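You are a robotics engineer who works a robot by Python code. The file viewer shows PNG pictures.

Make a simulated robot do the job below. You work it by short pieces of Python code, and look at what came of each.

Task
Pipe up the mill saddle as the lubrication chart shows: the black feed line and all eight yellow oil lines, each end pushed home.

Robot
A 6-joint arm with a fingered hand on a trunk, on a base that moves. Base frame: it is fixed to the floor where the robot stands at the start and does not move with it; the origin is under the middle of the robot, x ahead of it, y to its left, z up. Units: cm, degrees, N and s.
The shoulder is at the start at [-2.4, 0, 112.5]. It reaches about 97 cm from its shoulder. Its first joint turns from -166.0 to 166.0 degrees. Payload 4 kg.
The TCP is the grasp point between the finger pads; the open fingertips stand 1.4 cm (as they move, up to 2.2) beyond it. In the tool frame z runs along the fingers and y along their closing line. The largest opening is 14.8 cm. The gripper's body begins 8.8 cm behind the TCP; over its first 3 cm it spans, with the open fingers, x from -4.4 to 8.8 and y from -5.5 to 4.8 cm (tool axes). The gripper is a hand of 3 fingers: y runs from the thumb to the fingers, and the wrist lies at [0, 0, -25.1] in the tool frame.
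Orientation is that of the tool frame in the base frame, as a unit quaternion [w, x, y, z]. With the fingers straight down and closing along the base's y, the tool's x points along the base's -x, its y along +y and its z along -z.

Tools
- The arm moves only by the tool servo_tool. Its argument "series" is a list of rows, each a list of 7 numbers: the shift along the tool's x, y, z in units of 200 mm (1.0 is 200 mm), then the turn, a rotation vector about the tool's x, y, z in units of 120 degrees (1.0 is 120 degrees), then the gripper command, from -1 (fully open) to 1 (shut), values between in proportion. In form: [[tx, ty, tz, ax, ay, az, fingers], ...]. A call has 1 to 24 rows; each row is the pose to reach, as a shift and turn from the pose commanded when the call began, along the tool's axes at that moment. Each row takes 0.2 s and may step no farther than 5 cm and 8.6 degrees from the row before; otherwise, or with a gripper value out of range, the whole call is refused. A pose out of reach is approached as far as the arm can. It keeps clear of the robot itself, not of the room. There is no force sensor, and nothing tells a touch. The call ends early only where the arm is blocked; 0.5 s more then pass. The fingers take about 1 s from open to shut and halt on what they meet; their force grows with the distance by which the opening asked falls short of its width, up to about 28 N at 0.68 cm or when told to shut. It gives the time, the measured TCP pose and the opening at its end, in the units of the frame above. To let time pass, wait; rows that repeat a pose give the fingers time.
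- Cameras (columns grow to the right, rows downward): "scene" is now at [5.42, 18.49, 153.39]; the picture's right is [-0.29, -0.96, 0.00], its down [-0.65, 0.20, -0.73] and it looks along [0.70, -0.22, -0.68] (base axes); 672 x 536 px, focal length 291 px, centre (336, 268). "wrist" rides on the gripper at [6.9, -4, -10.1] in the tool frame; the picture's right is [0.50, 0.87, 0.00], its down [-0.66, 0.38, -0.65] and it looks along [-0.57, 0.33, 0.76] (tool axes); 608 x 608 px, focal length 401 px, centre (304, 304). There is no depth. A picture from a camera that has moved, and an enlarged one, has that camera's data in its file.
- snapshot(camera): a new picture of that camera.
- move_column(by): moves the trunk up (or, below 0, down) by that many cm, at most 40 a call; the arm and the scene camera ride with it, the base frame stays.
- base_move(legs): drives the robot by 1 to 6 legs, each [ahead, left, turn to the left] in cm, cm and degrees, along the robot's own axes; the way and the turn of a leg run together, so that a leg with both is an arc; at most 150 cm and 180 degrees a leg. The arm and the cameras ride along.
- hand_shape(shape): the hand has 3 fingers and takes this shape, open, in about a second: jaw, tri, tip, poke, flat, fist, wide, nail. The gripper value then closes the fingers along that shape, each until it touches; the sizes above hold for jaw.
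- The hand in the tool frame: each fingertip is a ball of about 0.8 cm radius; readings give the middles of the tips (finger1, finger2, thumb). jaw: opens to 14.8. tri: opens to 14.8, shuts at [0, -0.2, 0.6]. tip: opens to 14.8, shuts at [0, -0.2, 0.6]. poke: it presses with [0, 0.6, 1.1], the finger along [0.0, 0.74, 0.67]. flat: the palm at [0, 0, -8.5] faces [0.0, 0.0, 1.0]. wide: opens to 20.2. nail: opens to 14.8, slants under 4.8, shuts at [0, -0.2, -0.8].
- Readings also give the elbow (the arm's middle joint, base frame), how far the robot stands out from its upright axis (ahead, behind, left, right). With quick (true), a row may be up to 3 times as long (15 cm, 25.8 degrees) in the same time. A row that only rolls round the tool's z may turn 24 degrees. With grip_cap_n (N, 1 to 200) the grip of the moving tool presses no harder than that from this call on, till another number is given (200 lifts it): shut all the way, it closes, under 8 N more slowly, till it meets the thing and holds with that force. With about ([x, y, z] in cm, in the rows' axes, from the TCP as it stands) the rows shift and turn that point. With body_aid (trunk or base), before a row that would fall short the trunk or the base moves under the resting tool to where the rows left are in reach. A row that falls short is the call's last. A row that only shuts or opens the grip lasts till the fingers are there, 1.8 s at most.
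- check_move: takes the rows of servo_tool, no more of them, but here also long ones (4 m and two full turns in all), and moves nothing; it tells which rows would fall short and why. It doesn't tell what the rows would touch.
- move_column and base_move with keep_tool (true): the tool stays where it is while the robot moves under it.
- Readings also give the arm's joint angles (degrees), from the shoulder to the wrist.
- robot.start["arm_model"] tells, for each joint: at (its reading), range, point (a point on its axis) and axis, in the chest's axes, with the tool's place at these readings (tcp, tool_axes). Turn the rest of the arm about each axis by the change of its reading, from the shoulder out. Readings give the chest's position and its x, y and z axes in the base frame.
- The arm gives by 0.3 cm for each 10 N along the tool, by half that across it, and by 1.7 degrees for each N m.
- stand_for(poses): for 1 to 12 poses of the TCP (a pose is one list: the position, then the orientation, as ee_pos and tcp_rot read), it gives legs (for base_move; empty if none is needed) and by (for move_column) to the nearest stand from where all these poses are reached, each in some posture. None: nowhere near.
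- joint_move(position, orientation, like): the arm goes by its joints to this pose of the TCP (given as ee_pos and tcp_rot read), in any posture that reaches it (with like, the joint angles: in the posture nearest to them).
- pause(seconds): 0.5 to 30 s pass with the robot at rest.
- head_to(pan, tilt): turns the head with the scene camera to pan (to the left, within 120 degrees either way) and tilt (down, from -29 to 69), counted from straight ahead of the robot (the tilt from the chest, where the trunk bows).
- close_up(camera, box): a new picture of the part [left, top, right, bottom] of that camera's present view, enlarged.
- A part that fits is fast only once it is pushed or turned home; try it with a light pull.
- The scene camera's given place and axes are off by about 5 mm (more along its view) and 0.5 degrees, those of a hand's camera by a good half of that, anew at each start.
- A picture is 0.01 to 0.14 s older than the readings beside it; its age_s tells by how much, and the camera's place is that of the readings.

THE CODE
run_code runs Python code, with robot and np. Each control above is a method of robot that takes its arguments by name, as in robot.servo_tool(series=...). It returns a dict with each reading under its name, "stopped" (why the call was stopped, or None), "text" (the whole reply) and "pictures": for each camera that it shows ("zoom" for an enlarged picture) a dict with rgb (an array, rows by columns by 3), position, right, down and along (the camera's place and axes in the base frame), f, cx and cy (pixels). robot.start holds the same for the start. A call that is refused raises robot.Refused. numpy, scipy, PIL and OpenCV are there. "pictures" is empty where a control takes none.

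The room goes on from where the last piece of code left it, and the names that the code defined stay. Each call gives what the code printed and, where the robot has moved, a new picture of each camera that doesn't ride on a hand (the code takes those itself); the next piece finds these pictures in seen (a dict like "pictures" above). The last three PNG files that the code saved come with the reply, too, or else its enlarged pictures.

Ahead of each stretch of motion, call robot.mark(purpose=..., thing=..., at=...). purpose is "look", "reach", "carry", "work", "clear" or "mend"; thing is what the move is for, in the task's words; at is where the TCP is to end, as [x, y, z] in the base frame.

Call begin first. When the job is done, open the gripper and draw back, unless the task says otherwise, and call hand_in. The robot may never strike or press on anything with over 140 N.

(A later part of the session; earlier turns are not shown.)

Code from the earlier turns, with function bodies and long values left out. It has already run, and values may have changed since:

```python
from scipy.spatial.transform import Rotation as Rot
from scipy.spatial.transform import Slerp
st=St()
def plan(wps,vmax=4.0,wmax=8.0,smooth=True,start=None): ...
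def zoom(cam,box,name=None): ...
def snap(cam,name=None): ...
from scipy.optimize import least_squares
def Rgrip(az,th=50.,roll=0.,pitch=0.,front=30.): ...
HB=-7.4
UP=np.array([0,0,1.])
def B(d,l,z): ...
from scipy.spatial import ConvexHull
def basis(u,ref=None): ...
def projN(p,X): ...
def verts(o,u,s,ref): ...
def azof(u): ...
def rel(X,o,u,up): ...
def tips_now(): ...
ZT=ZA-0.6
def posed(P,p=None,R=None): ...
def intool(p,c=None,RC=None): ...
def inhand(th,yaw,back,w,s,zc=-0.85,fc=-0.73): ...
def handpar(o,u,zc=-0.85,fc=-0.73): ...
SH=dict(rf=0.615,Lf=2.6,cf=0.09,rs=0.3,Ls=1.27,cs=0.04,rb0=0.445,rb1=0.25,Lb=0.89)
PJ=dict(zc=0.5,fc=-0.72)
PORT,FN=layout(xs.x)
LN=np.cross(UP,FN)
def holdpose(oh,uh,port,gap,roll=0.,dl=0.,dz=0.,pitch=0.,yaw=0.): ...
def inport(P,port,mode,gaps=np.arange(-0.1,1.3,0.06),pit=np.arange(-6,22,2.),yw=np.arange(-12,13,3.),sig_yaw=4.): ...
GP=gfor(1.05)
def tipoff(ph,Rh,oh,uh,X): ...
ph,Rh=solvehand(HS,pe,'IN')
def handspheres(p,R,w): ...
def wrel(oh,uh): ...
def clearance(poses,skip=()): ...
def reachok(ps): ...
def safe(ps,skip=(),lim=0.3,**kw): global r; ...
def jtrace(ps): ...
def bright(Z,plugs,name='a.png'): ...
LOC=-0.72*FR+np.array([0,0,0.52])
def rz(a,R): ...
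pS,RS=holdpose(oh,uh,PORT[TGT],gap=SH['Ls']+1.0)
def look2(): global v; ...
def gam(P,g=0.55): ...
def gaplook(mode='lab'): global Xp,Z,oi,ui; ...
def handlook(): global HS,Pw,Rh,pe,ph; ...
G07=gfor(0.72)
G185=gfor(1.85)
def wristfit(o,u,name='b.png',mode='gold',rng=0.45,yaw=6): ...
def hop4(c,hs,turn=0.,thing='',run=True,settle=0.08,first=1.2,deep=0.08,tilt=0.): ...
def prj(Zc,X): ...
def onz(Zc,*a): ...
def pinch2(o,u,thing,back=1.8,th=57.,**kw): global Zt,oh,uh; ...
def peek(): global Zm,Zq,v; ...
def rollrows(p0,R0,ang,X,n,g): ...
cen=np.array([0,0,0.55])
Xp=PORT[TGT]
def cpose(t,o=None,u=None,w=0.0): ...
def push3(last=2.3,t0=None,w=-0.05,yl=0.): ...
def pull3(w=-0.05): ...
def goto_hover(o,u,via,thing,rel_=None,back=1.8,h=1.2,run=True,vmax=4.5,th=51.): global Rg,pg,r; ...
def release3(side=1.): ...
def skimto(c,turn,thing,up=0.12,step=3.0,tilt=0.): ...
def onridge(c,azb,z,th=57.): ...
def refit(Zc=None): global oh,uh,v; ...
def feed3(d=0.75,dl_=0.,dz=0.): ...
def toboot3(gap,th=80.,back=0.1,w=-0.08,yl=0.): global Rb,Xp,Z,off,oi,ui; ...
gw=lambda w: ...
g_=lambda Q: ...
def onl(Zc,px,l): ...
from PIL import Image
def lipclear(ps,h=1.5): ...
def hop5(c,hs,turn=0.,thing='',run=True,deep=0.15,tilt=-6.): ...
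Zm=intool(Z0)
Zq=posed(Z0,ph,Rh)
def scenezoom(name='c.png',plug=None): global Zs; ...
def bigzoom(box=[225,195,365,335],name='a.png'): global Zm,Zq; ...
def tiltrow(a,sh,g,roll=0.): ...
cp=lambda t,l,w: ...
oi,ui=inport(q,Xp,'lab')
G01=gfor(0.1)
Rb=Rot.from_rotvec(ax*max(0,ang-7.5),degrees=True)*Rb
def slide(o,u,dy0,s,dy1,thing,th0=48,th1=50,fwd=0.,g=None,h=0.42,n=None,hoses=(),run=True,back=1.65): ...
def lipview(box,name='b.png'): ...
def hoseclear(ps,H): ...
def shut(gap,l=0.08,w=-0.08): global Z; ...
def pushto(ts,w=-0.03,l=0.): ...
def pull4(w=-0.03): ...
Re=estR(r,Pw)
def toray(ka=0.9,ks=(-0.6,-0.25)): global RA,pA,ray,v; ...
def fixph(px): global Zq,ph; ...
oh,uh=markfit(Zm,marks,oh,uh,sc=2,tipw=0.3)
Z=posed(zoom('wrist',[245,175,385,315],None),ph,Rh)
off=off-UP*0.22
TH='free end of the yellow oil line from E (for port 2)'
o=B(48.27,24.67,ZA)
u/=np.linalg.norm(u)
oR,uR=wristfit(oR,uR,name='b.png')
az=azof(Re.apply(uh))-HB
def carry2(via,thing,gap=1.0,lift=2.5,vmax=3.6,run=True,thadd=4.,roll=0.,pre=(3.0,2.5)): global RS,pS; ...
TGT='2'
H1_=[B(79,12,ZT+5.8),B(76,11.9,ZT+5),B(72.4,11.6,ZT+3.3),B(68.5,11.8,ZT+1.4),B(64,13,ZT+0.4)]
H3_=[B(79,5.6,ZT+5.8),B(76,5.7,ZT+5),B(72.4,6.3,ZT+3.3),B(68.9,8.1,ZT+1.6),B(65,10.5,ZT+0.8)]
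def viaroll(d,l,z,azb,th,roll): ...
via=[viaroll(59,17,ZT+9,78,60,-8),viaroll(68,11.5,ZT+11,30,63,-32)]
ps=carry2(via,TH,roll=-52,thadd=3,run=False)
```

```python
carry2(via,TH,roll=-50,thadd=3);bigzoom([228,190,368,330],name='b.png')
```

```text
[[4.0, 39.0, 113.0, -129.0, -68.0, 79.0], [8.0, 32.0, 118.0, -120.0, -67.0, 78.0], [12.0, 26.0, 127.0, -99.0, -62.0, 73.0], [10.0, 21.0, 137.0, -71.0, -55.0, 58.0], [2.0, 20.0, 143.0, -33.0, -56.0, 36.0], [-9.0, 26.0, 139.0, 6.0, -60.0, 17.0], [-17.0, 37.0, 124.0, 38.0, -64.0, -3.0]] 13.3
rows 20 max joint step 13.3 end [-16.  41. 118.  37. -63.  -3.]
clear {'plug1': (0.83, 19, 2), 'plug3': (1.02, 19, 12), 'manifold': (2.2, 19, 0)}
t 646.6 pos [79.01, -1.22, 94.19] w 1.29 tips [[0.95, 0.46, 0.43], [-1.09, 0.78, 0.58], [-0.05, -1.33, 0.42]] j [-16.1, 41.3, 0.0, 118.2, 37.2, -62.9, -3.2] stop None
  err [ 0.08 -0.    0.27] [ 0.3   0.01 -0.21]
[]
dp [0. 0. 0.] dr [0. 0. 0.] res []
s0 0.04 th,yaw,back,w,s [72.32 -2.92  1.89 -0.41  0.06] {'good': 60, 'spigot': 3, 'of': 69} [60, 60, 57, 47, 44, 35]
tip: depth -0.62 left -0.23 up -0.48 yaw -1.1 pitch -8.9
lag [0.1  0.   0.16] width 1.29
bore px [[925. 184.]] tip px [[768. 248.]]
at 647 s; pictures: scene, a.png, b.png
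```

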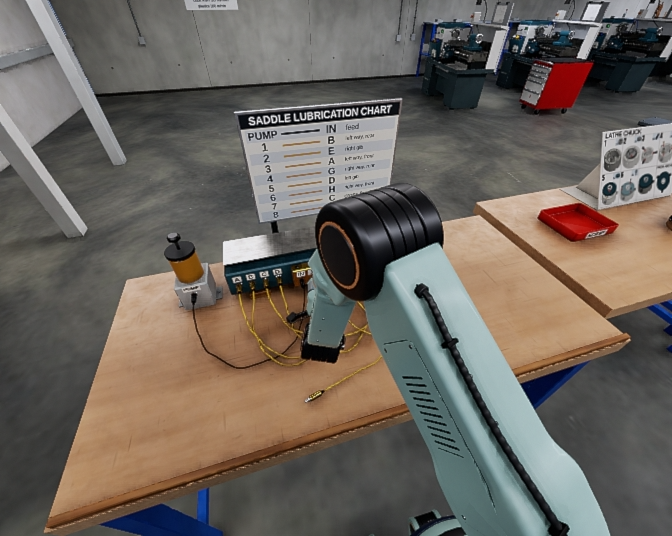

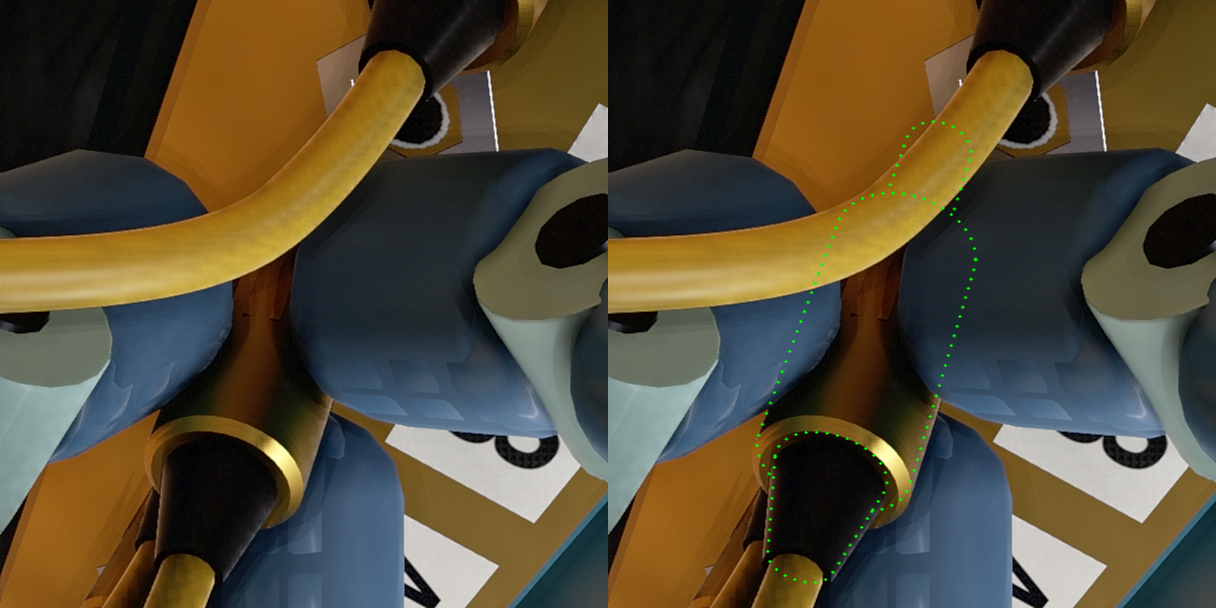

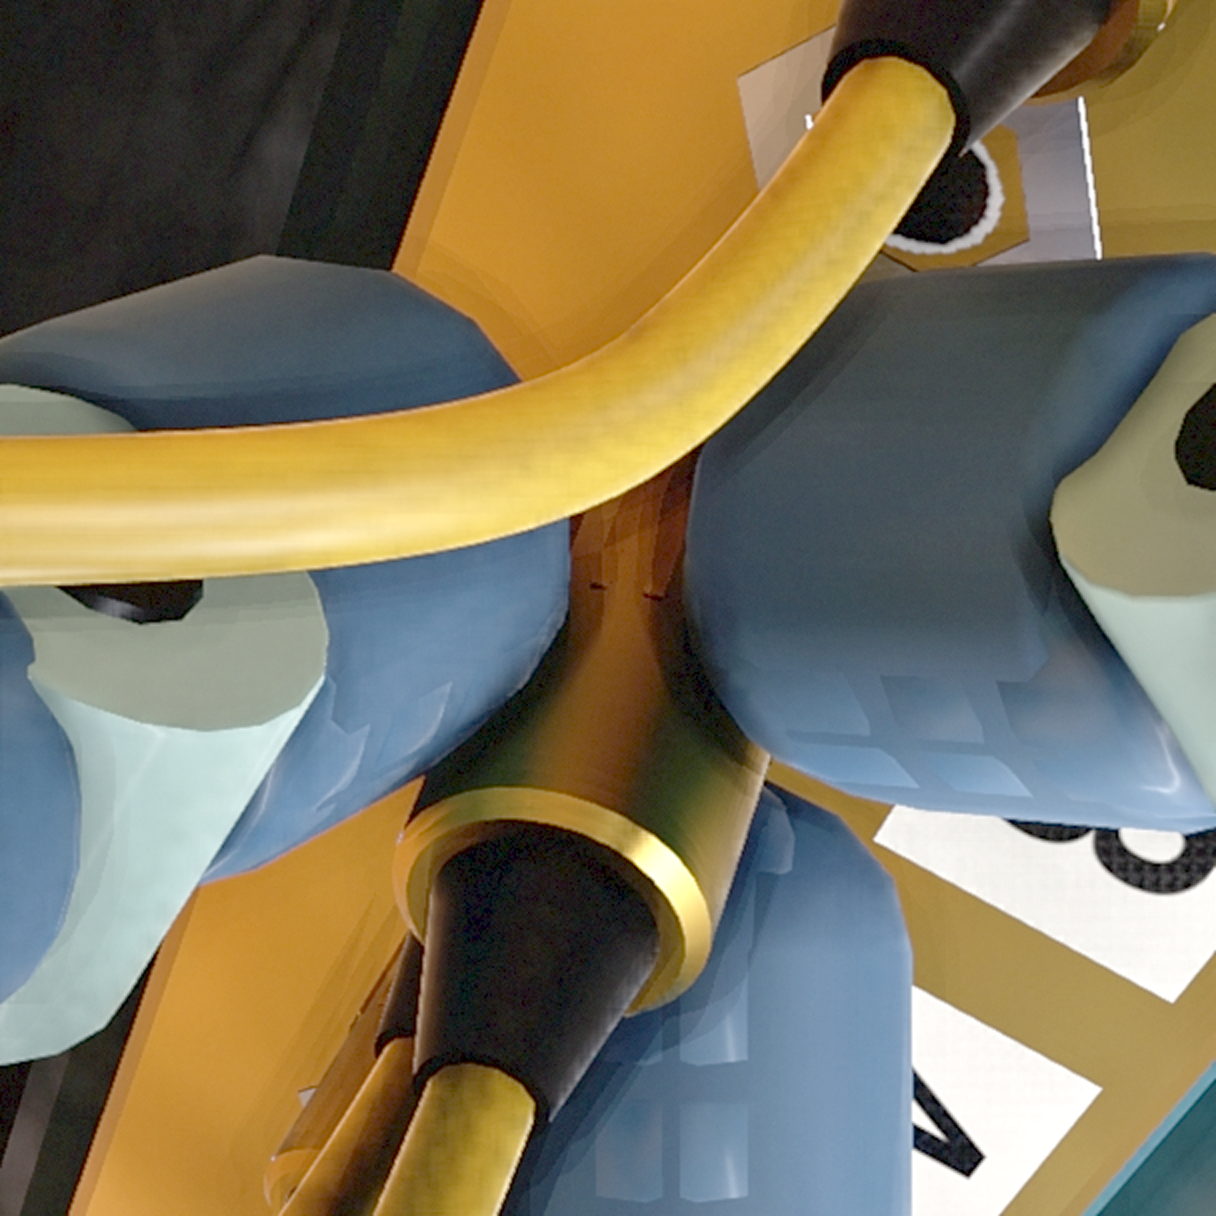

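```python
CIRC={'A':(-SH['Lf']+SH['cf'],SH['rf']),'B':(-SH['Lf'],SH['rf']-SH['cf']),'C':(-SH['Lf'],SH['rb0']),'D':(-SH['Lf']-SH['Lb'],SH['rb1'])}
def ringfit(Zc,marks,rings,o0,u0,sc=2.,tipw=0.3):
    t=tips_now();ref=np.array([1,-1,0.]);hp=np.array(handpar(o0,u0,**PJ));an=np.linspace(0,2*np.pi,720)
    def res(x):
        o_,u_=inhand(*x,**PJ);V=verts(o_,u_,SH,ref);R=[];a,b=basis(u_,ref)
        for k,pts in marks.items():
            uv=projN(Zc,V[k]);E=ConvexHull(uv).equations;P_=(np.array(pts,float)+0.5)/sc-0.5;R+=list((P_@E[:,:2].T+E[:,2]).max(1)/1.5)
        for k,pts in rings.items():
            tt,rr=CIRC[k];uv=projN(Zc,o_+tt*u_+rr*(np.outer(np.cos(an[::6]),a)+np.outer(np.sin(an[::6]),b)));E=ConvexHull(uv).equations;P_=(np.array(pts,float)+0.5)/sc-0.5;R+=list((P_@E[:,:2].T+E[:,2]).max(1)/1.5)
        R+=list((np.linalg.norm(np.cross(t-o_,u_),axis=1)-1.24)/tipw)
        return np.array(R)
    s=least_squares(res,hp,loss='soft_l1',x_scale=[10,10,.3,.3,.3]);C=np.linalg.inv(s.jac.T@s.jac);print(s.x.round(2),'sd',np.sqrt(np.diag(C)).round(2),res(s.x).round(1).tolist());return inhand(*s.x,**PJ)
marks={1:[(394,880),(405,925),(640,1013),(680,1000),(708,965),(740,860),(768,765),(420,790)],2:[(427,900),(420,990),(413,1082),(553,1115),(590,1062),(628,1008)]}
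rings={'A':[(440,802),(500,786),(570,793),(630,820),(680,865),(705,912)],'B':[(408,880),(430,840),(480,820),(550,824),(610,848),(660,893),(683,945),(672,985)]}
o1,u1=ringfit(Zm,marks,rings,oh,uh);v=tipoff(ph,Rh,o1,u1,PORT[TGT]);wrel(o1,u1);bright(Zm,[(o1,u1)])
Pw=snap('wrist');Image.fromarray(np.asarray(Pw['rgb']).astype(np.uint8)).save('b.png')
```

```text
[75.23  1.92  1.48 -0.59 -0.08] sd [0.83 0.89 0.05 0.05 0.05] [-0.8, 0.3, -1.2, 0.8, 1.0, 0.4, -0.4, -0.0, 0.3, -0.1, -0.6, 0.0, -0.1, -0.1, -0.5, -0.2, 0.1, -0.3, -0.9, -0.9, 0.5, 1.6, 1.0, 0.3, 0.1, -0.3, 0.6, 0.4, -0.0, 0.3, -0.4]
tip: depth -0.99 left -0.26 up -0.32 yaw -6.4 pitch -7.0
tips rel plug [[-1.05, -0.02, 1.24], [-1.24, -1.24, -0.49], [-1.48, 1.01, -0.46]]
at 647 s; pictures: scene, a.png, b.png
```

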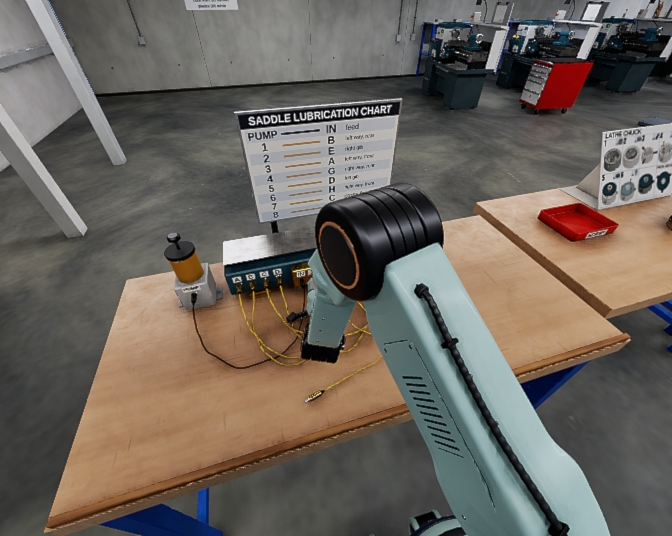

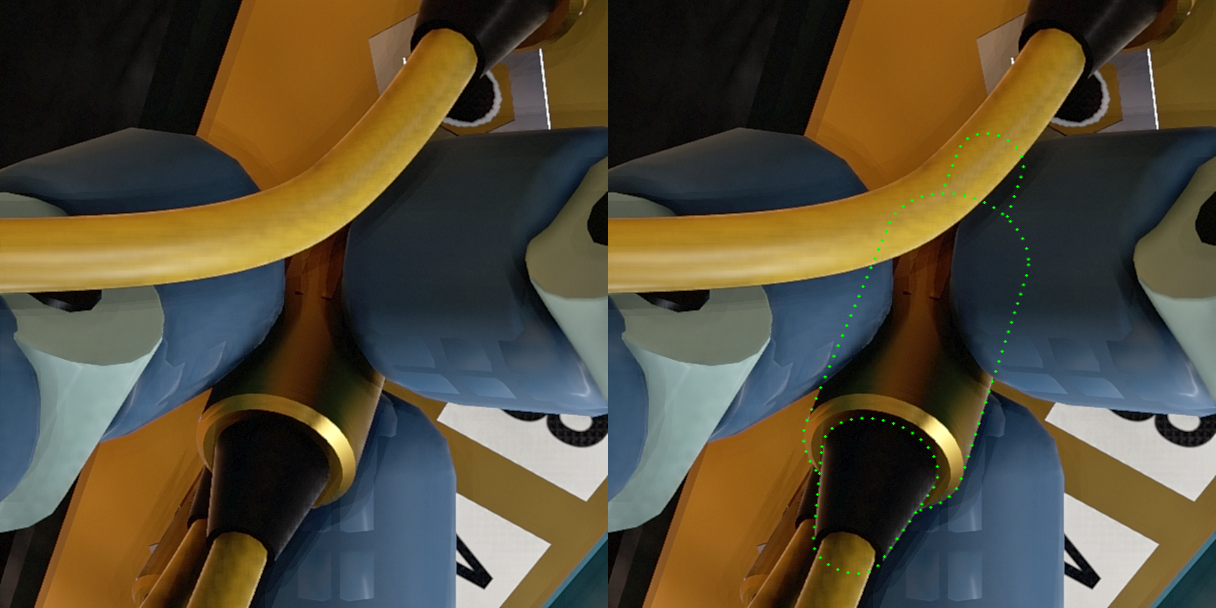

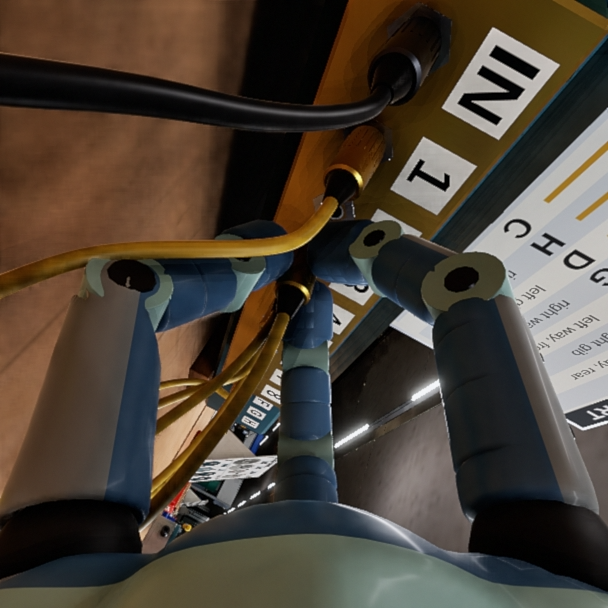

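```python
oh,uh=o1,u1;fixph((922,183));v=tipoff(ph,Rh,oh,uh,PORT[TGT])
for roll in (-30,-36,-42,-48,-54):
    p,R=holdpose(oh,uh,PORT[TGT],gap=0.65,roll=roll);print(roll,end=' ');clearance([(p,R,G07)])
    p,R=holdpose(oh,uh,PORT[TGT],gap=SH['Ls']+0.35,roll=roll)
    loc=lambda X:prj(Zm,R.inv().apply(X-p))[0]*2
    print('   bore',loc(PORT[TGT]).round(0),'plug1 rear',loc(PORT['1']-FN*2.6).round(0),'boot end',loc(PORT['1']-FN*3.5).round(0),'angle from now',round(np.degrees((st.R.inv()*R).magnitude()),1))
```

```text
ph shift [0.   0.   0.02]
tip: depth -0.99 left -0.26 up -0.30 yaw -6.4 pitch -7.0
-30 clear {'manifold': (0.78, 0, 0), 'plug1': (1.15, 0, 25), 'plug4': (2.63, 0, 17), 'plug3': (-0.06, 0, 15)}
   bore [783. 274.] plug1 rear [636. -79.] boot end [569.  63.] angle from now 22.5
-36 clear {'manifold': (0.78, 0, 0), 'plug1': (1.21, 0, 1), 'plug4': (2.78, 0, 17), 'plug3': (0.12, 0, 15)}
   bore [783. 274.] plug1 rear [734. -63.] boot end [671.  81.] angle from now 17.3
-42 clear {'manifold': (0.78, 0, 0), 'plug1': (0.99, 0, 2), 'plug4': (2.98, 0, 17), 'plug3': (0.33, 0, 15)}
   bore [783. 274.] plug1 rear [830. -37.] boot end [773. 108.] angle from now 12.7
-48 clear {'manifold': (0.78, 0, 0), 'plug1': (0.74, 0, 2), 'plug3': (0.51, 0, 13)}
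   bore [783. 274.] plug1 rear [924.  -3.] boot end [872. 145.] angle from now 9.9
-54 clear {'manifold': (0.78, 0, 0), 'plugIN': (2.79, 0, 6), 'plug1': (0.49, 0, 2), 'plug3': (0.64, 0, 13)}
   bore [783. 274.] plug1 rear [1015.   40.] boot end [967. 189.] angle from now 10.2
at 647 s; pictures: none, as the robot has not moved
```

```python
pA,RA=holdpose(oh,uh,PORT[TGT],gap=SH['Ls'],roll=-38);pA=pA-(ph-st.p)*0.5
cam=pA+RA.apply(Zm['position']);ray=PORT[TGT]-cam;ray/=ray@FN;print((ray@np.c_[FN,LN,UP]).round(2));S=Slerp([0,1],Rot.concatenate([st.R,RA]))
tipl=oh+uh*SH['Ls'];t0=st.p+st.R.apply(tipl);t1=pA+RA.apply(tipl)+ray*-0.35;ps=[]
for f,extra in ((0.5,LN*0.25),(0.95,LN*0.2-FN*0.1),(1.0,0*LN)):
    R=S(f);ps.append((t0+(t1-t0)*f+extra-R.apply(tipl),R,GP))
robot.mark(purpose='work',thing='yellow oil line end into port 2',at=(pA+FN*0.7).tolist());safe(ps,lim=-0.3)
handlook();v=tipoff(ph,Rh,oh,uh,PORT[TGT]);bigzoom([228,190,368,330])
```

```text
[ 1.   -0.75 -0.1 ]
rows 3 max joint step 10.1 end [-11.  43. 121.  21. -70.  16.]
clear {'manifold': (1.76, 2, 0), 'plug1': (0.79, 1, 0), 'plug3': (0.68, 2, 14)}
t 647.5 pos [79.74, -1.27, 94.03] w 1.29 tips [[0.95, 0.46, 0.43], [-1.09, 0.78, 0.58], [-0.05, -1.33, 0.42]] j [-11.5, 43.6, 0.0, 120.3, 20.7, -69.7, 16.1] stop None
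  err [ 0.19 -0.11  0.04] [-0.22 -0.1   0.16]
dp [0. 0. 0.] dr [0. 0. 0.] res []
[] lag [ 0.16 -0.04  0.07] width 1.29
tip: depth -0.24 left 0.22 up 0.02 yaw 0.0 pitch -0.0
bore px [[767. 326.]] tip px [[767. 319.]]
at 647 s; pictures: scene, a.png
```

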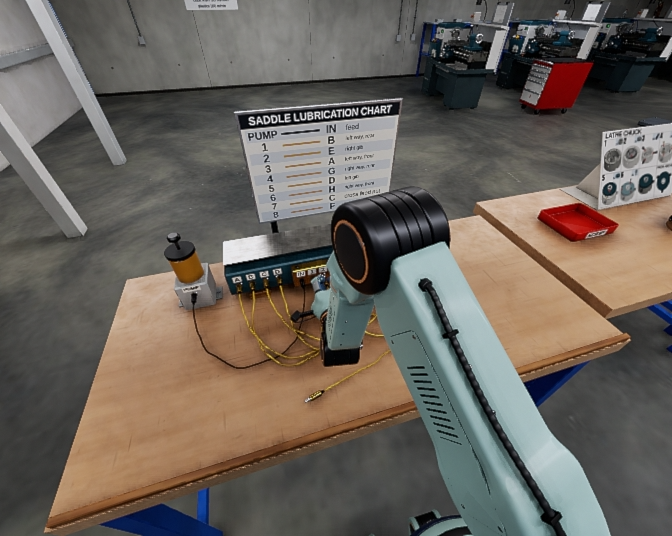

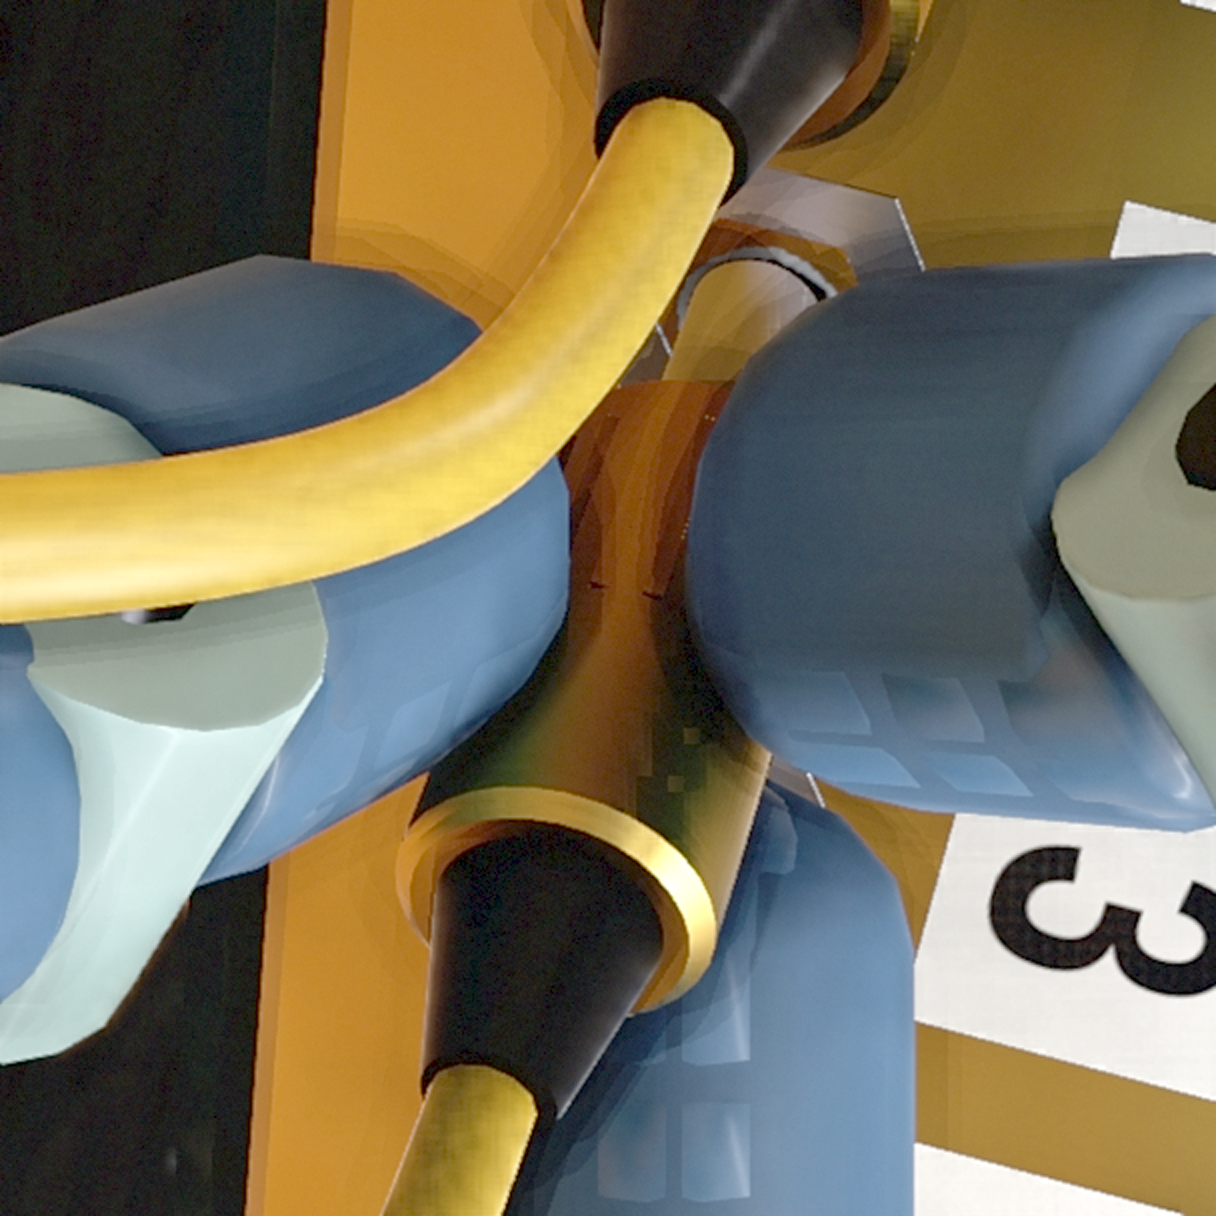

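```python
marks={0:[(668,375),(682,325),(695,288),(715,266),(745,260),(780,267),(805,285),(818,303)],1:[(625,386),(665,380),(720,382),(396,880),(408,925),(642,1013),(683,1000),(712,965),(742,860),(770,765),(422,790)],2:[(432,900),(427,990),(420,1085),(560,1115),(597,1062),(632,1008)]}
rings={'A':[(442,802),(502,786),(572,793),(632,820),(683,865),(709,912)],'B':[(411,880),(433,840),(483,820),(553,824),(613,848),(663,893),(687,945),(676,985)]}
oh,uh=ringfit(Zm,marks,rings,oh,uh);fixph((762,325));v=tipoff(ph,Rh,oh,uh,PORT[TGT]);ray=PORT[TGT]-Zq['position'];ray/=ray@FN
print('off ray',(v[1:3]-v[0]*(ray@np.c_[LN,UP])).round(2),(ray@np.c_[FN,LN,UP]).round(2))
pA=st.p-FN*v[0]-LN*v[1]-UP*v[2]
safe([(pA+ray*k,RA,GP) for k in (-0.1,0.06)],lim=-0.3)
handlook();v=tipoff(ph,Rh,oh,uh,PORT[TGT]);bigzoom([228,190,368,330])
```

```text
[75.72  1.16  1.45 -0.62 -0.11] sd [0.19 0.2  0.04 0.03 0.03] [-1.5, -0.1, 0.2, 0.4, -0.3, -0.4, -0.7, -0.5, 0.6, 0.5, 2.1, -0.7, 0.0, -0.9, 1.0, 1.1, 0.6, 0.5, -0.2, -0.3, -0.7, -0.6, -0.4, -0.0, -0.4, -0.1, -0.0, -0.0, -0.8, -1.5, -1.2, 0.5, 1.9, 1.3, 0.3, -0.2, -1.0, 0.2, 0.5, -0.0, 0.2, -0.2]
ph shift [ 0.   -0.    0.02]
tip: depth -0.26 left 0.27 up 0.00 yaw 0.3 pitch -0.9
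off ray [ 0.07 -0.03] [ 1.   -0.76 -0.11]
rows 2 max joint step 0.4 end [-11.  44. 120.  20. -69.  16.]
clear {'manifold': (1.44, 1, 0), 'plug1': (1.15, 1, 1), 'plug3': (0.27, 1, 14), 'plug4': (3.0, 1, 15)}
t 648.2 pos [79.88, -1.46, 94.18] w 1.29 tips [[0.95, 0.46, 0.43], [-1.09, 0.78, 0.58], [-0.05, -1.33, 0.42]] j [-11.1, 43.8, 0.0, 119.9, 20.3, -69.5, 16.0] stop None
  err [0.05 0.05 0.19] [-0.22 -0.1   0.16]
dp [0. 0. 0.] dr [0. 0. 0.] res []
[] lag [0.07 0.03 0.11] width 1.29
tip: depth -0.03 left 0.02 up 0.01 yaw 0.3 pitch -0.9
bore px [[758. 310.]] tip px [[759. 310.]]
at 648 s; pictures: scene, a.png
```

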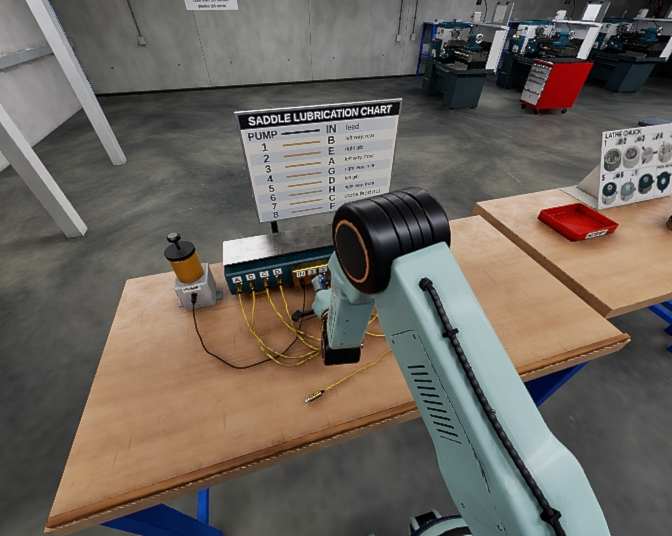

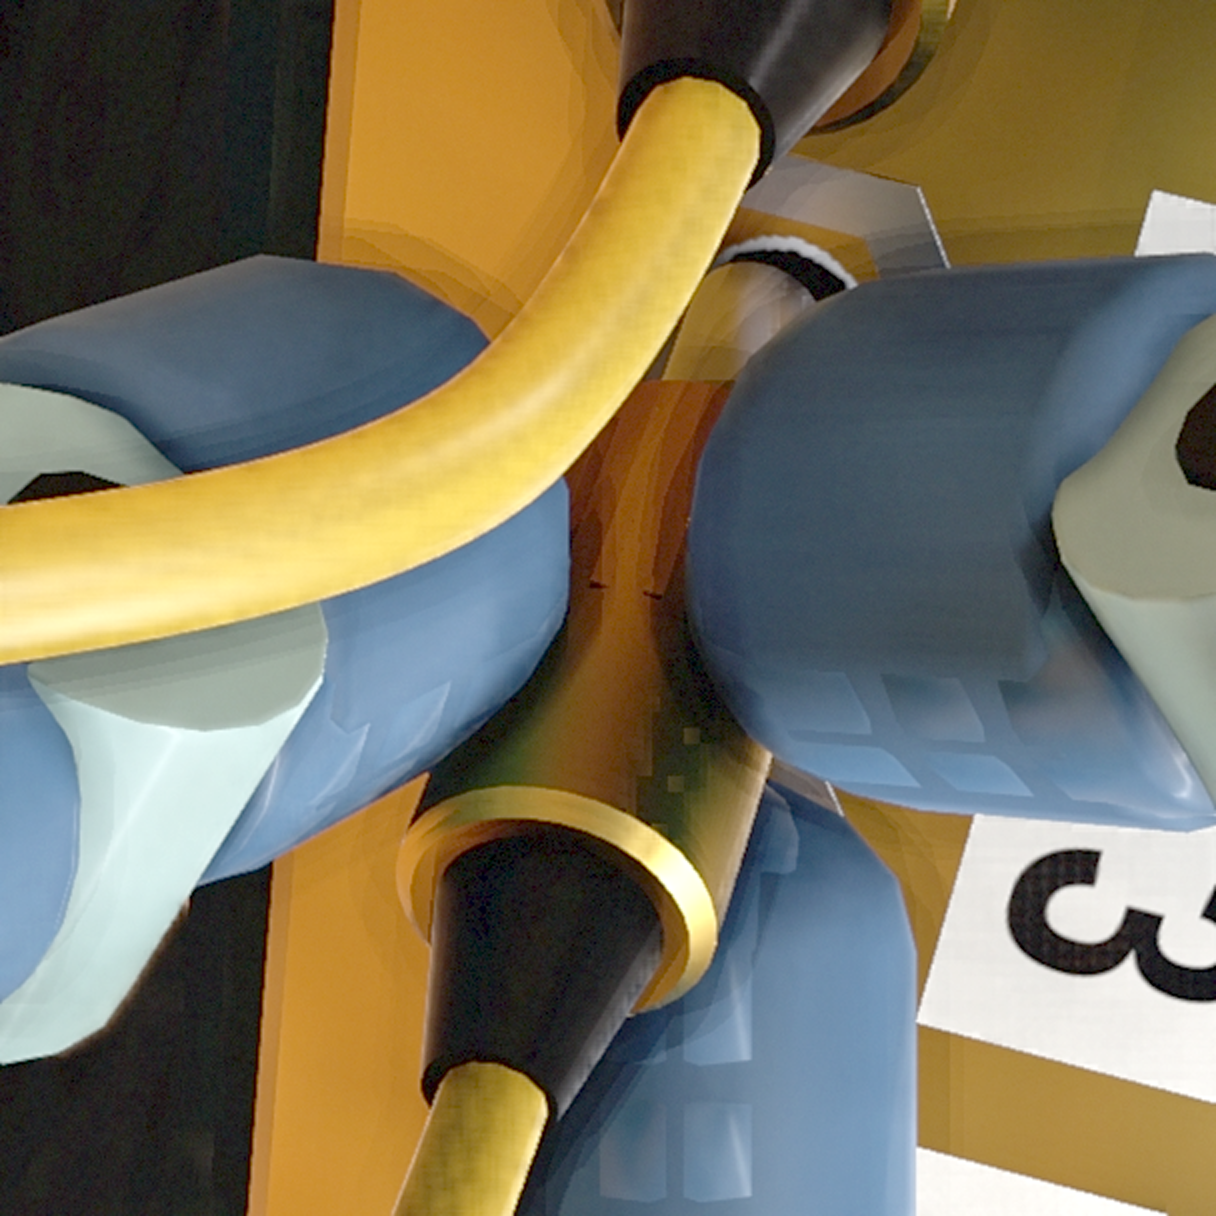

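```python
fixph((784,314));v=tipoff(ph,Rh,oh,uh,PORT[TGT])
pA=st.p-FN*v[0]-LN*v[1]-UP*v[2]
safe([(pA-FN*0.06+UP*0.02,RA,GP),(pA+FN*0.14,RA,GP)],lim=-0.3)
handlook();v=tipoff(ph,Rh,oh,uh,PORT[TGT]);bigzoom([228,190,368,330])
```

```text
ph shift [-0.02 -0.   -0.12]
tip: depth -0.05 left 0.02 up -0.11 yaw 0.3 pitch -0.9
rows 2 max joint step 0.4 end [-11.  44. 120.  20. -69.  16.]
clear {'manifold': (1.25, 1, 0), 'plug1': (1.23, 1, 1), 'plug3': (0.22, 1, 14), 'plug4': (2.93, 1, 17)}
t 648.9 pos [80.07, -1.47, 94.19] w 1.29 tips [[0.95, 0.46, 0.43], [-1.09, 0.78, 0.58], [-0.05, -1.33, 0.42]] j [-11.0, 43.7, 0.0, 119.7, 20.2, -69.3, 16.0] stop None
  err [0.06 0.09 0.09] [-0.3  -0.14  0.11]
dp [0. 0. 0.] dr [0. 0. 0.] res []
[] lag [0.07 0.04 0.09] width 1.29
tip: depth 0.15 left 0.01 up 0.09 yaw 0.3 pitch -0.9
bore px [[730. 328.]] tip px [[759. 310.]]
at 649 s; pictures: scene, a.png
```

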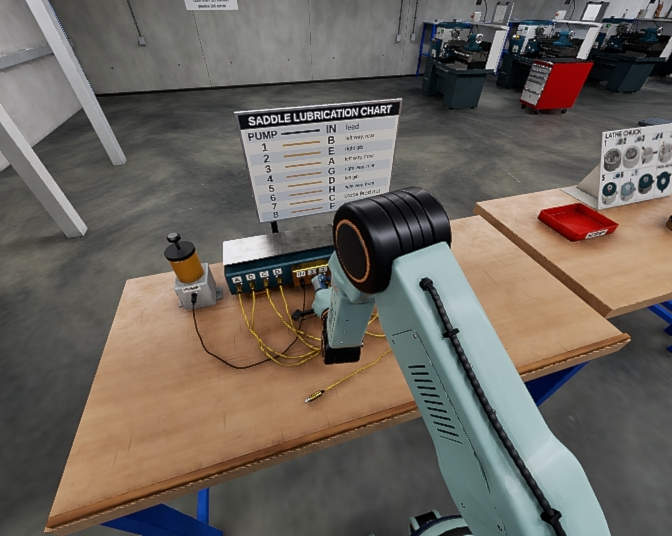

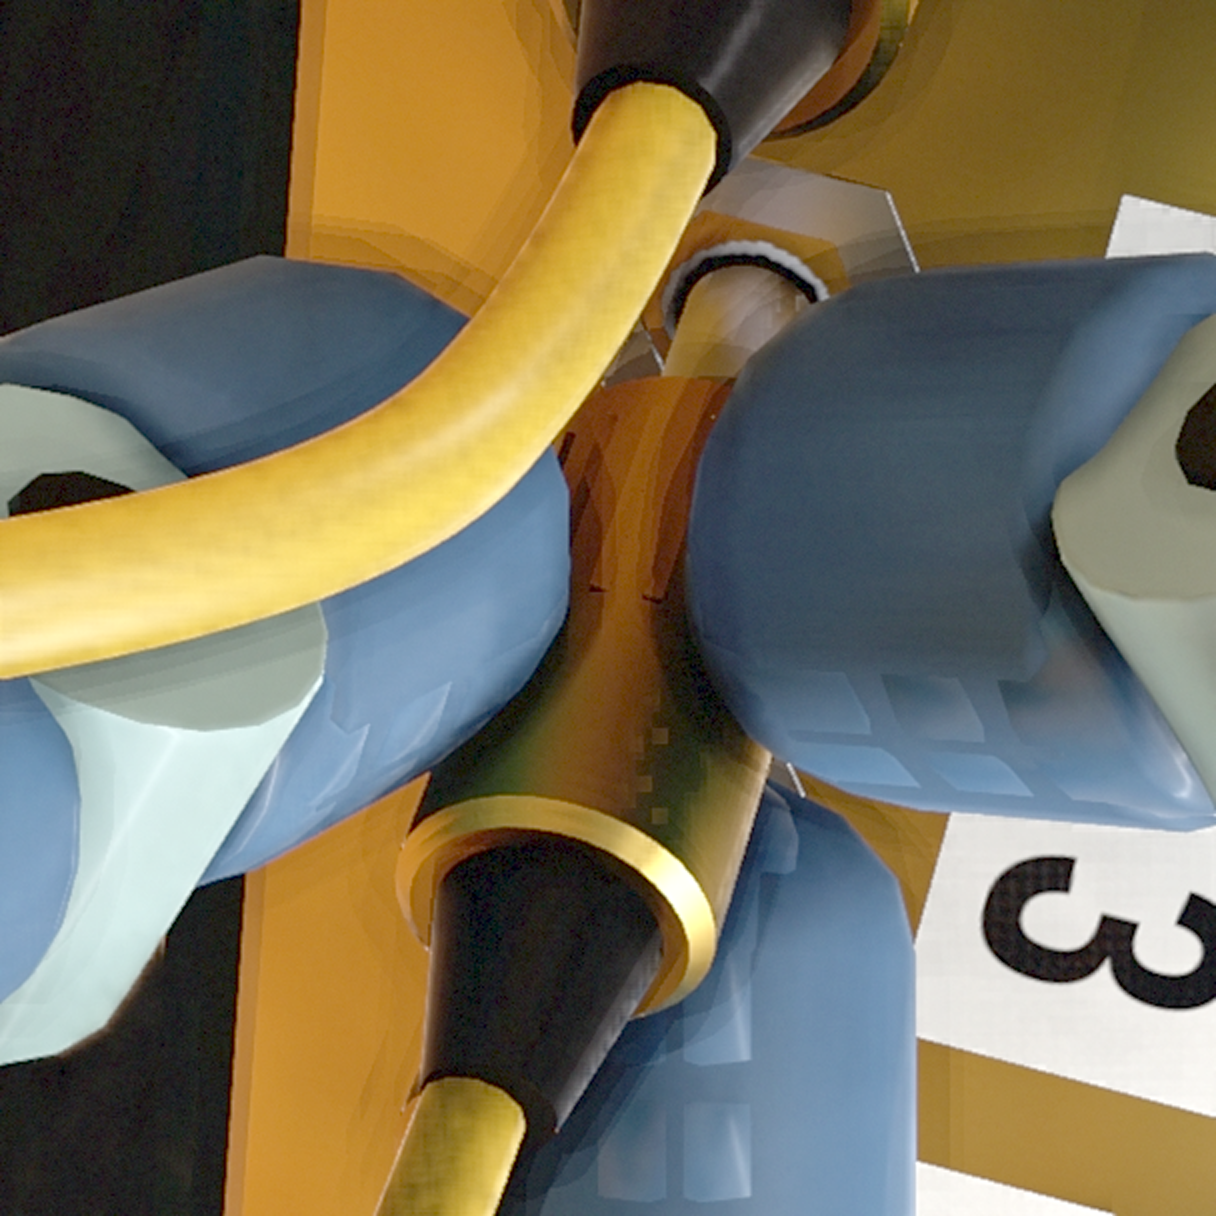

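```python
p0=st.p+LN*0.08;safe([(p0+FN*0.18,RA,G07),(p0+FN*0.4,RA,G07),(p0+FN*0.6,RA,G07)],lim=-0.5,grip_cap_n=9);handlook();gaplook()
```

```text
rows 3 max joint step 0.5 end [-11.  44. 119.  20. -68.  16.]
clear {'manifold': (0.69, 2, 0), 'plug1': (1.17, 0, 1), 'plug4': (2.83, 2, 17), 'plug3': (0.18, 2, 15)}
t 649.8 pos [80.51, -1.49, 94.15] w 1.08 tips [[0.79, 0.38, 0.37], [-1.15, 0.63, 0.44], [-0.06, -1.28, 0.49]] j [-10.9, 43.8, 0.0, 118.8, 20.3, -68.4, 15.7] stop None
  err [-0.1   0.06  0.05] [-0.34 -0.06  0.06]
dp [0. 0. 0.] dr [0. 0. 0.] res []
[] lag [-0.06 -0.05  0.1 ] width 1.08
gap 0.55 sag -2.3 yaw 2.8 {'n': 170, 'good': 33, 'rms': 0.006375852294088234} 0.238
tips [[-1.23, 0.65, 0.9], [-1.47, -1.18, 0.49], [-1.45, 0.52, -0.91]]
at 650 s; pictures: scene, a.png
```

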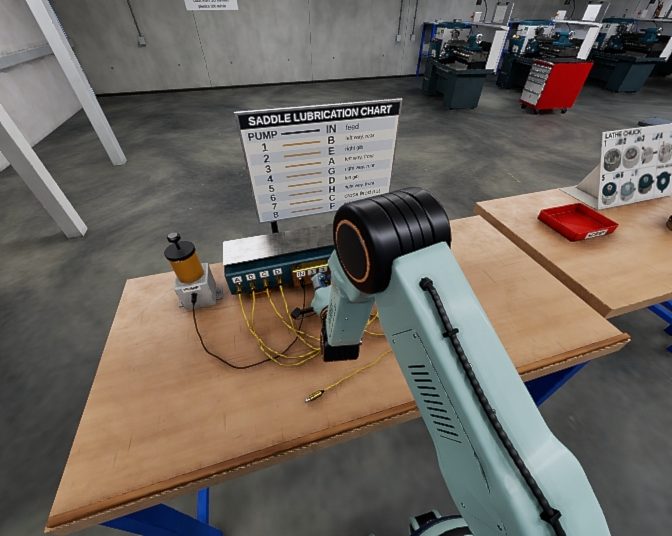

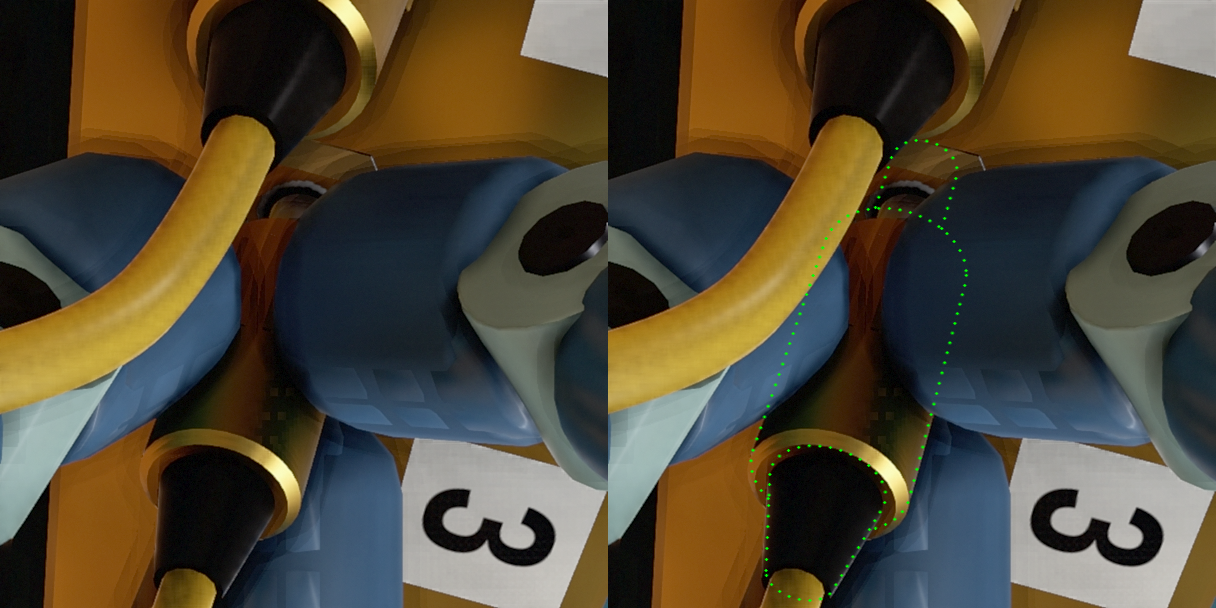

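```python
def toboot4(gap,roll=0.,th=80.,w=-0.08,yl=0.,run=True):
    global Xp,Rb,off,Z,oi,ui
    Xp=PORT[TGT];R0=st.R;z=R0.apply([0,0,1.]);ang=np.degrees(np.arccos(z@FN));ax=np.cross(z,FN);ax/=np.linalg.norm(ax)
    Rb=Rot.from_rotvec(FN*roll,degrees=True)*Rot.from_rotvec(ax*max(0,min(15,ang-(90-th))),degrees=True)*R0
    lagv=(ph-st.p)@np.c_[FN,LN,UP];off=np.c_[FN,LN,UP]@(np.clip(lagv,-0.12,0.12)*[0,0.6,0.6])
    p1=cpose(gap+3.35,w=w)+LN*yl;c0=st.p+R0.apply(cen);c1=p1+Rb.apply(cen);S=Slerp([0,1],Rot.concatenate([R0,Rb]));tot=np.degrees((R0.inv()*Rb).magnitude());f1=min(0.55,7.5/max(tot,1)) if roll else 0.
    ps=[(c0+(c1-c0)*a-S(f).apply(cen),S(f),G185) for a,f in ((0.05,f1),(0.5,(1+f1)/2),(1,1))]
    if not run: clearance(ps);reachok(ps);return
    robot.mark(purpose='reach',thing='boot of the yellow oil line end in port '+TGT,at=p1.tolist());safe(ps,grip_cap_n=200,lim=-0.7)
    handlook();Z=posed(zoom('wrist',[245,175,385,315],None),ph,Rh);q=gam(Z);q['keepfm']=True;oi,ui=inport(q,Xp,'lab');bright(Z,[(oi,ui)])
    lagv=(ph-st.p)@np.c_[FN,LN,UP];off=np.c_[FN,LN,UP]@(lagv*[0,0.6,0.6])
    print(rel(ph+Rh.apply(tips_now()),Xp,FN,UP).round(2).tolist(),rel(ph+Rh.apply(cen),Xp,FN,UP).round(2))
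toboot4(0.9,roll=-12,run=False);clearance([(cpose(3.3),Rb,G01)]);toboot4(0.9,roll=-12)
```

```text
clear {'manifold': (0.75, 0, 0), 'plug1': (0.84, 1, 0), 'plug4': (2.71, 0, 17), 'plug3': (0.02, 0, 13)}
rows 3 max joint step 5.3 end [-11.  47. 122.  18. -80.   7.]
clear {'manifold': (2.33, 0, 0), 'plug1': (1.05, 0, 2), 'plug3': (1.06, 0, 14)}
rows 3 max joint step 5.3 end [-11.  47. 122.  18. -80.   7.]
clear {'manifold': (0.75, 0, 0), 'plug1': (0.84, 1, 0), 'plug4': (2.71, 0, 17), 'plug3': (0.02, 0, 13)}
t 650.9 pos [78.31, -1.11, 93.76] w 1.86 tips [[1.66, 0.88, 0.58], [-1.57, 0.91, 0.66], [-0.04, -1.71, 0.63]] j [-11.4, 47.0, 0.0, 122.1, 18.9, -79.9, 6.5] stop None
  err [0.13 0.12 0.01] [-0.26  0.01 -0.11]
dp [0. 0. 0.] dr [0. 0. 0.] res []
[] lag [0.08 0.11 0.07] width 1.86
gap 0.22 sag 1.2 yaw 7.6 {'n': 165, 'good': 62, 'rms': 0.006626098811733726} 0.434
[[-3.76, 1.56, 1.05], [-4.18, -1.42, 0.55], [-4.23, 0.49, -1.75]] [[-4.17  0.14 -0.07]]
at 651 s; pictures: scene, a.png
```

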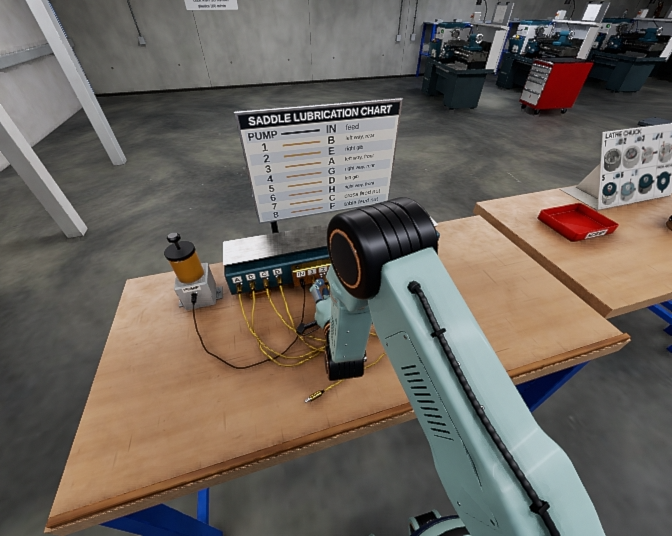

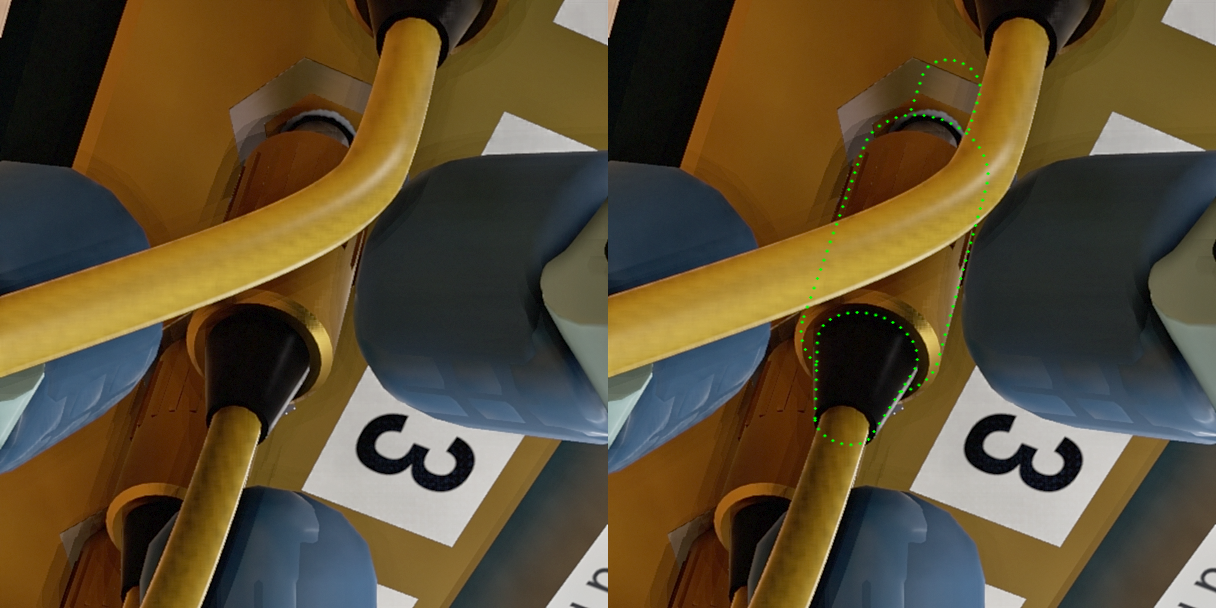

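```python
Zi=intool(zoom('wrist',[245,175,385,315],None));Zq=posed(zoom('wrist',[245,175,385,315],None),ph,Rh);print(prj(Zq,Xp))
marks={1:[(250,155),(266,138),(295,130),(325,137),(345,151),(187,335),(200,374),(305,393),(328,372),(345,305)],2:[(206,360),(207,422),(263,438),(296,388)]}
rings={'A':[(262,290),(295,298),(322,325),(333,355)],'B':[(203,322),(230,305),(262,302),(295,315),(316,345)]}
o0=Rh.inv().apply(Xp-FN*0.65-ph);u0=Rh.inv().apply(FN)
o1,u1=ringfit(Zi,marks,rings,o0,u0,sc=1,tipw=50.);ow,uw=ph+Rh.apply(o1),Rh.apply(u1)
print('front',((ow-Xp)@np.c_[FN,LN,UP]).round(2),'dir',np.degrees(uw@np.c_[LN,UP]).round(1),'at 4.3',((ow-uw*3.65-Xp)@np.c_[FN,LN,UP]).round(2));bright(Zi,[(o1,u1)])
```

```text
[[325.47 150.05]]
[79.41  1.82  3.67 -0.51  0.02] sd [0.43 0.39 0.08 0.05 0.05] [-1.3, 0.7, 1.0, -0.1, -1.4, 0.0, 0.6, -1.4, 0.4, 0.8, -0.7, 0.4, -0.0, -0.3, -1.9, 0.2, -0.7, 1.0, 0.1, -0.3, 0.7, 1.0, -0.5, 0.0, 0.0, 0.0]
front [-0.68 -0.01 -0.11] dir [0.2 0.8] at 4.3 [-4.32 -0.02 -0.17]
at 651 s; pictures: scene, a.png
```

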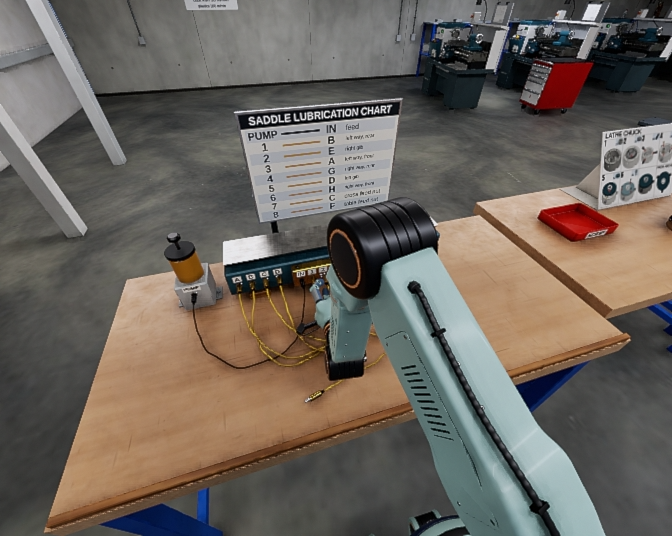

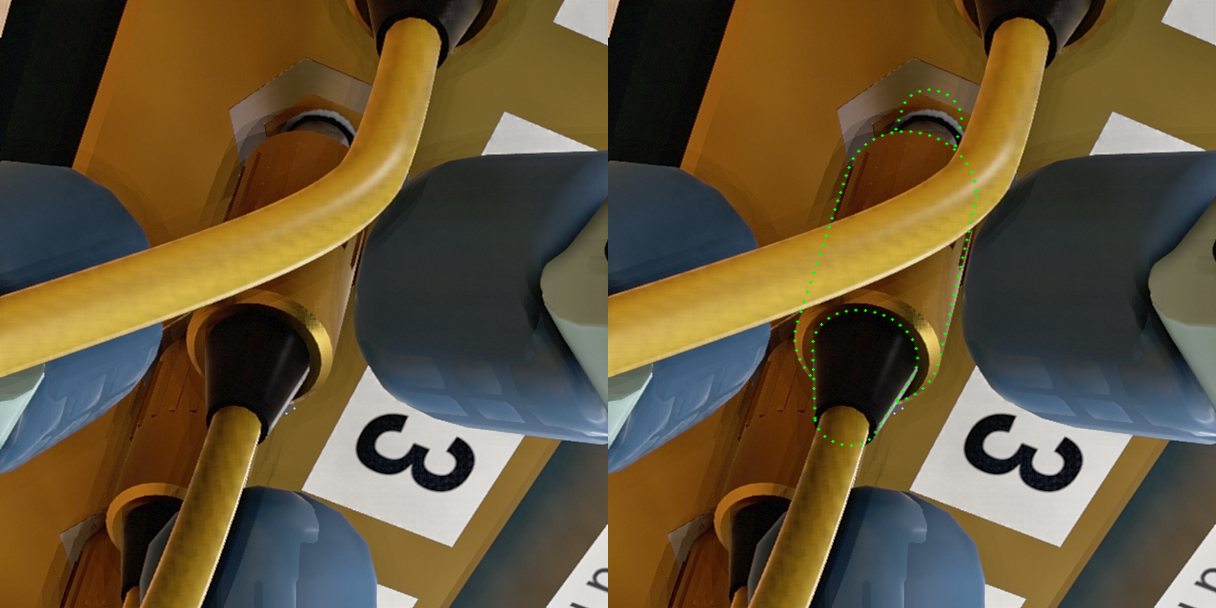

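```python
import inspect
Rr=shut(0.68,l=-0.06,w=-0.13)
if Rr.max()<1.05:
    pushto((4.0,3.65,3.3,2.95),w=-0.08,l=-0.06)
```

```text
rows 3 max joint step 0.6 end [-11.  47. 123.  18. -80.   7.]
clear {'plug1': (1.53, 0, 1), 'plug3': (1.3, 0, 12)}
t 652.2 pos [78.01, -1.32, 93.83] w 0.0 tips [[0.64, 0.39, 0.66], [-0.75, 0.67, 0.64], [0.07, -0.5, 0.72]] j [-11.1, 47.0, 0.0, 122.4, 18.7, -80.2, 6.8] stop None
  err [-0.04  0.04  0.12] [-0.16 -0.1  -0.25]
R [0.9  1.   0.54] width 0.0
rows 4 max joint step 0.6 end [-11.  47. 120.  18. -78.   6.]
clear {'plug1': (1.02, 3, 2), 'plug3': (0.73, 3, 14), 'manifold': (1.98, 3, 0)}
t 653.3 pos [78.92, -1.35, 93.85] w 0.0 tips [[0.5, 0.18, 0.48], [-0.76, 0.48, 0.76], [0.04, -0.59, 0.72]] j [-11.0, 47.2, 0.0, 120.7, 18.6, -78.6, 6.3] stop None
  err [-0.53  0.19  0.09] [-0.09  0.05 -0.17]
dp [0. 0. 0.] dr [0. 0. 0.] res []
[] lag [-0.55  0.15  0.12] tips [[-3.44, 0.51, 0.4], [-3.38, -0.8, 0.4], [-3.39, 0.11, -0.5]]
at 653 s; pictures: scene, a.png
```

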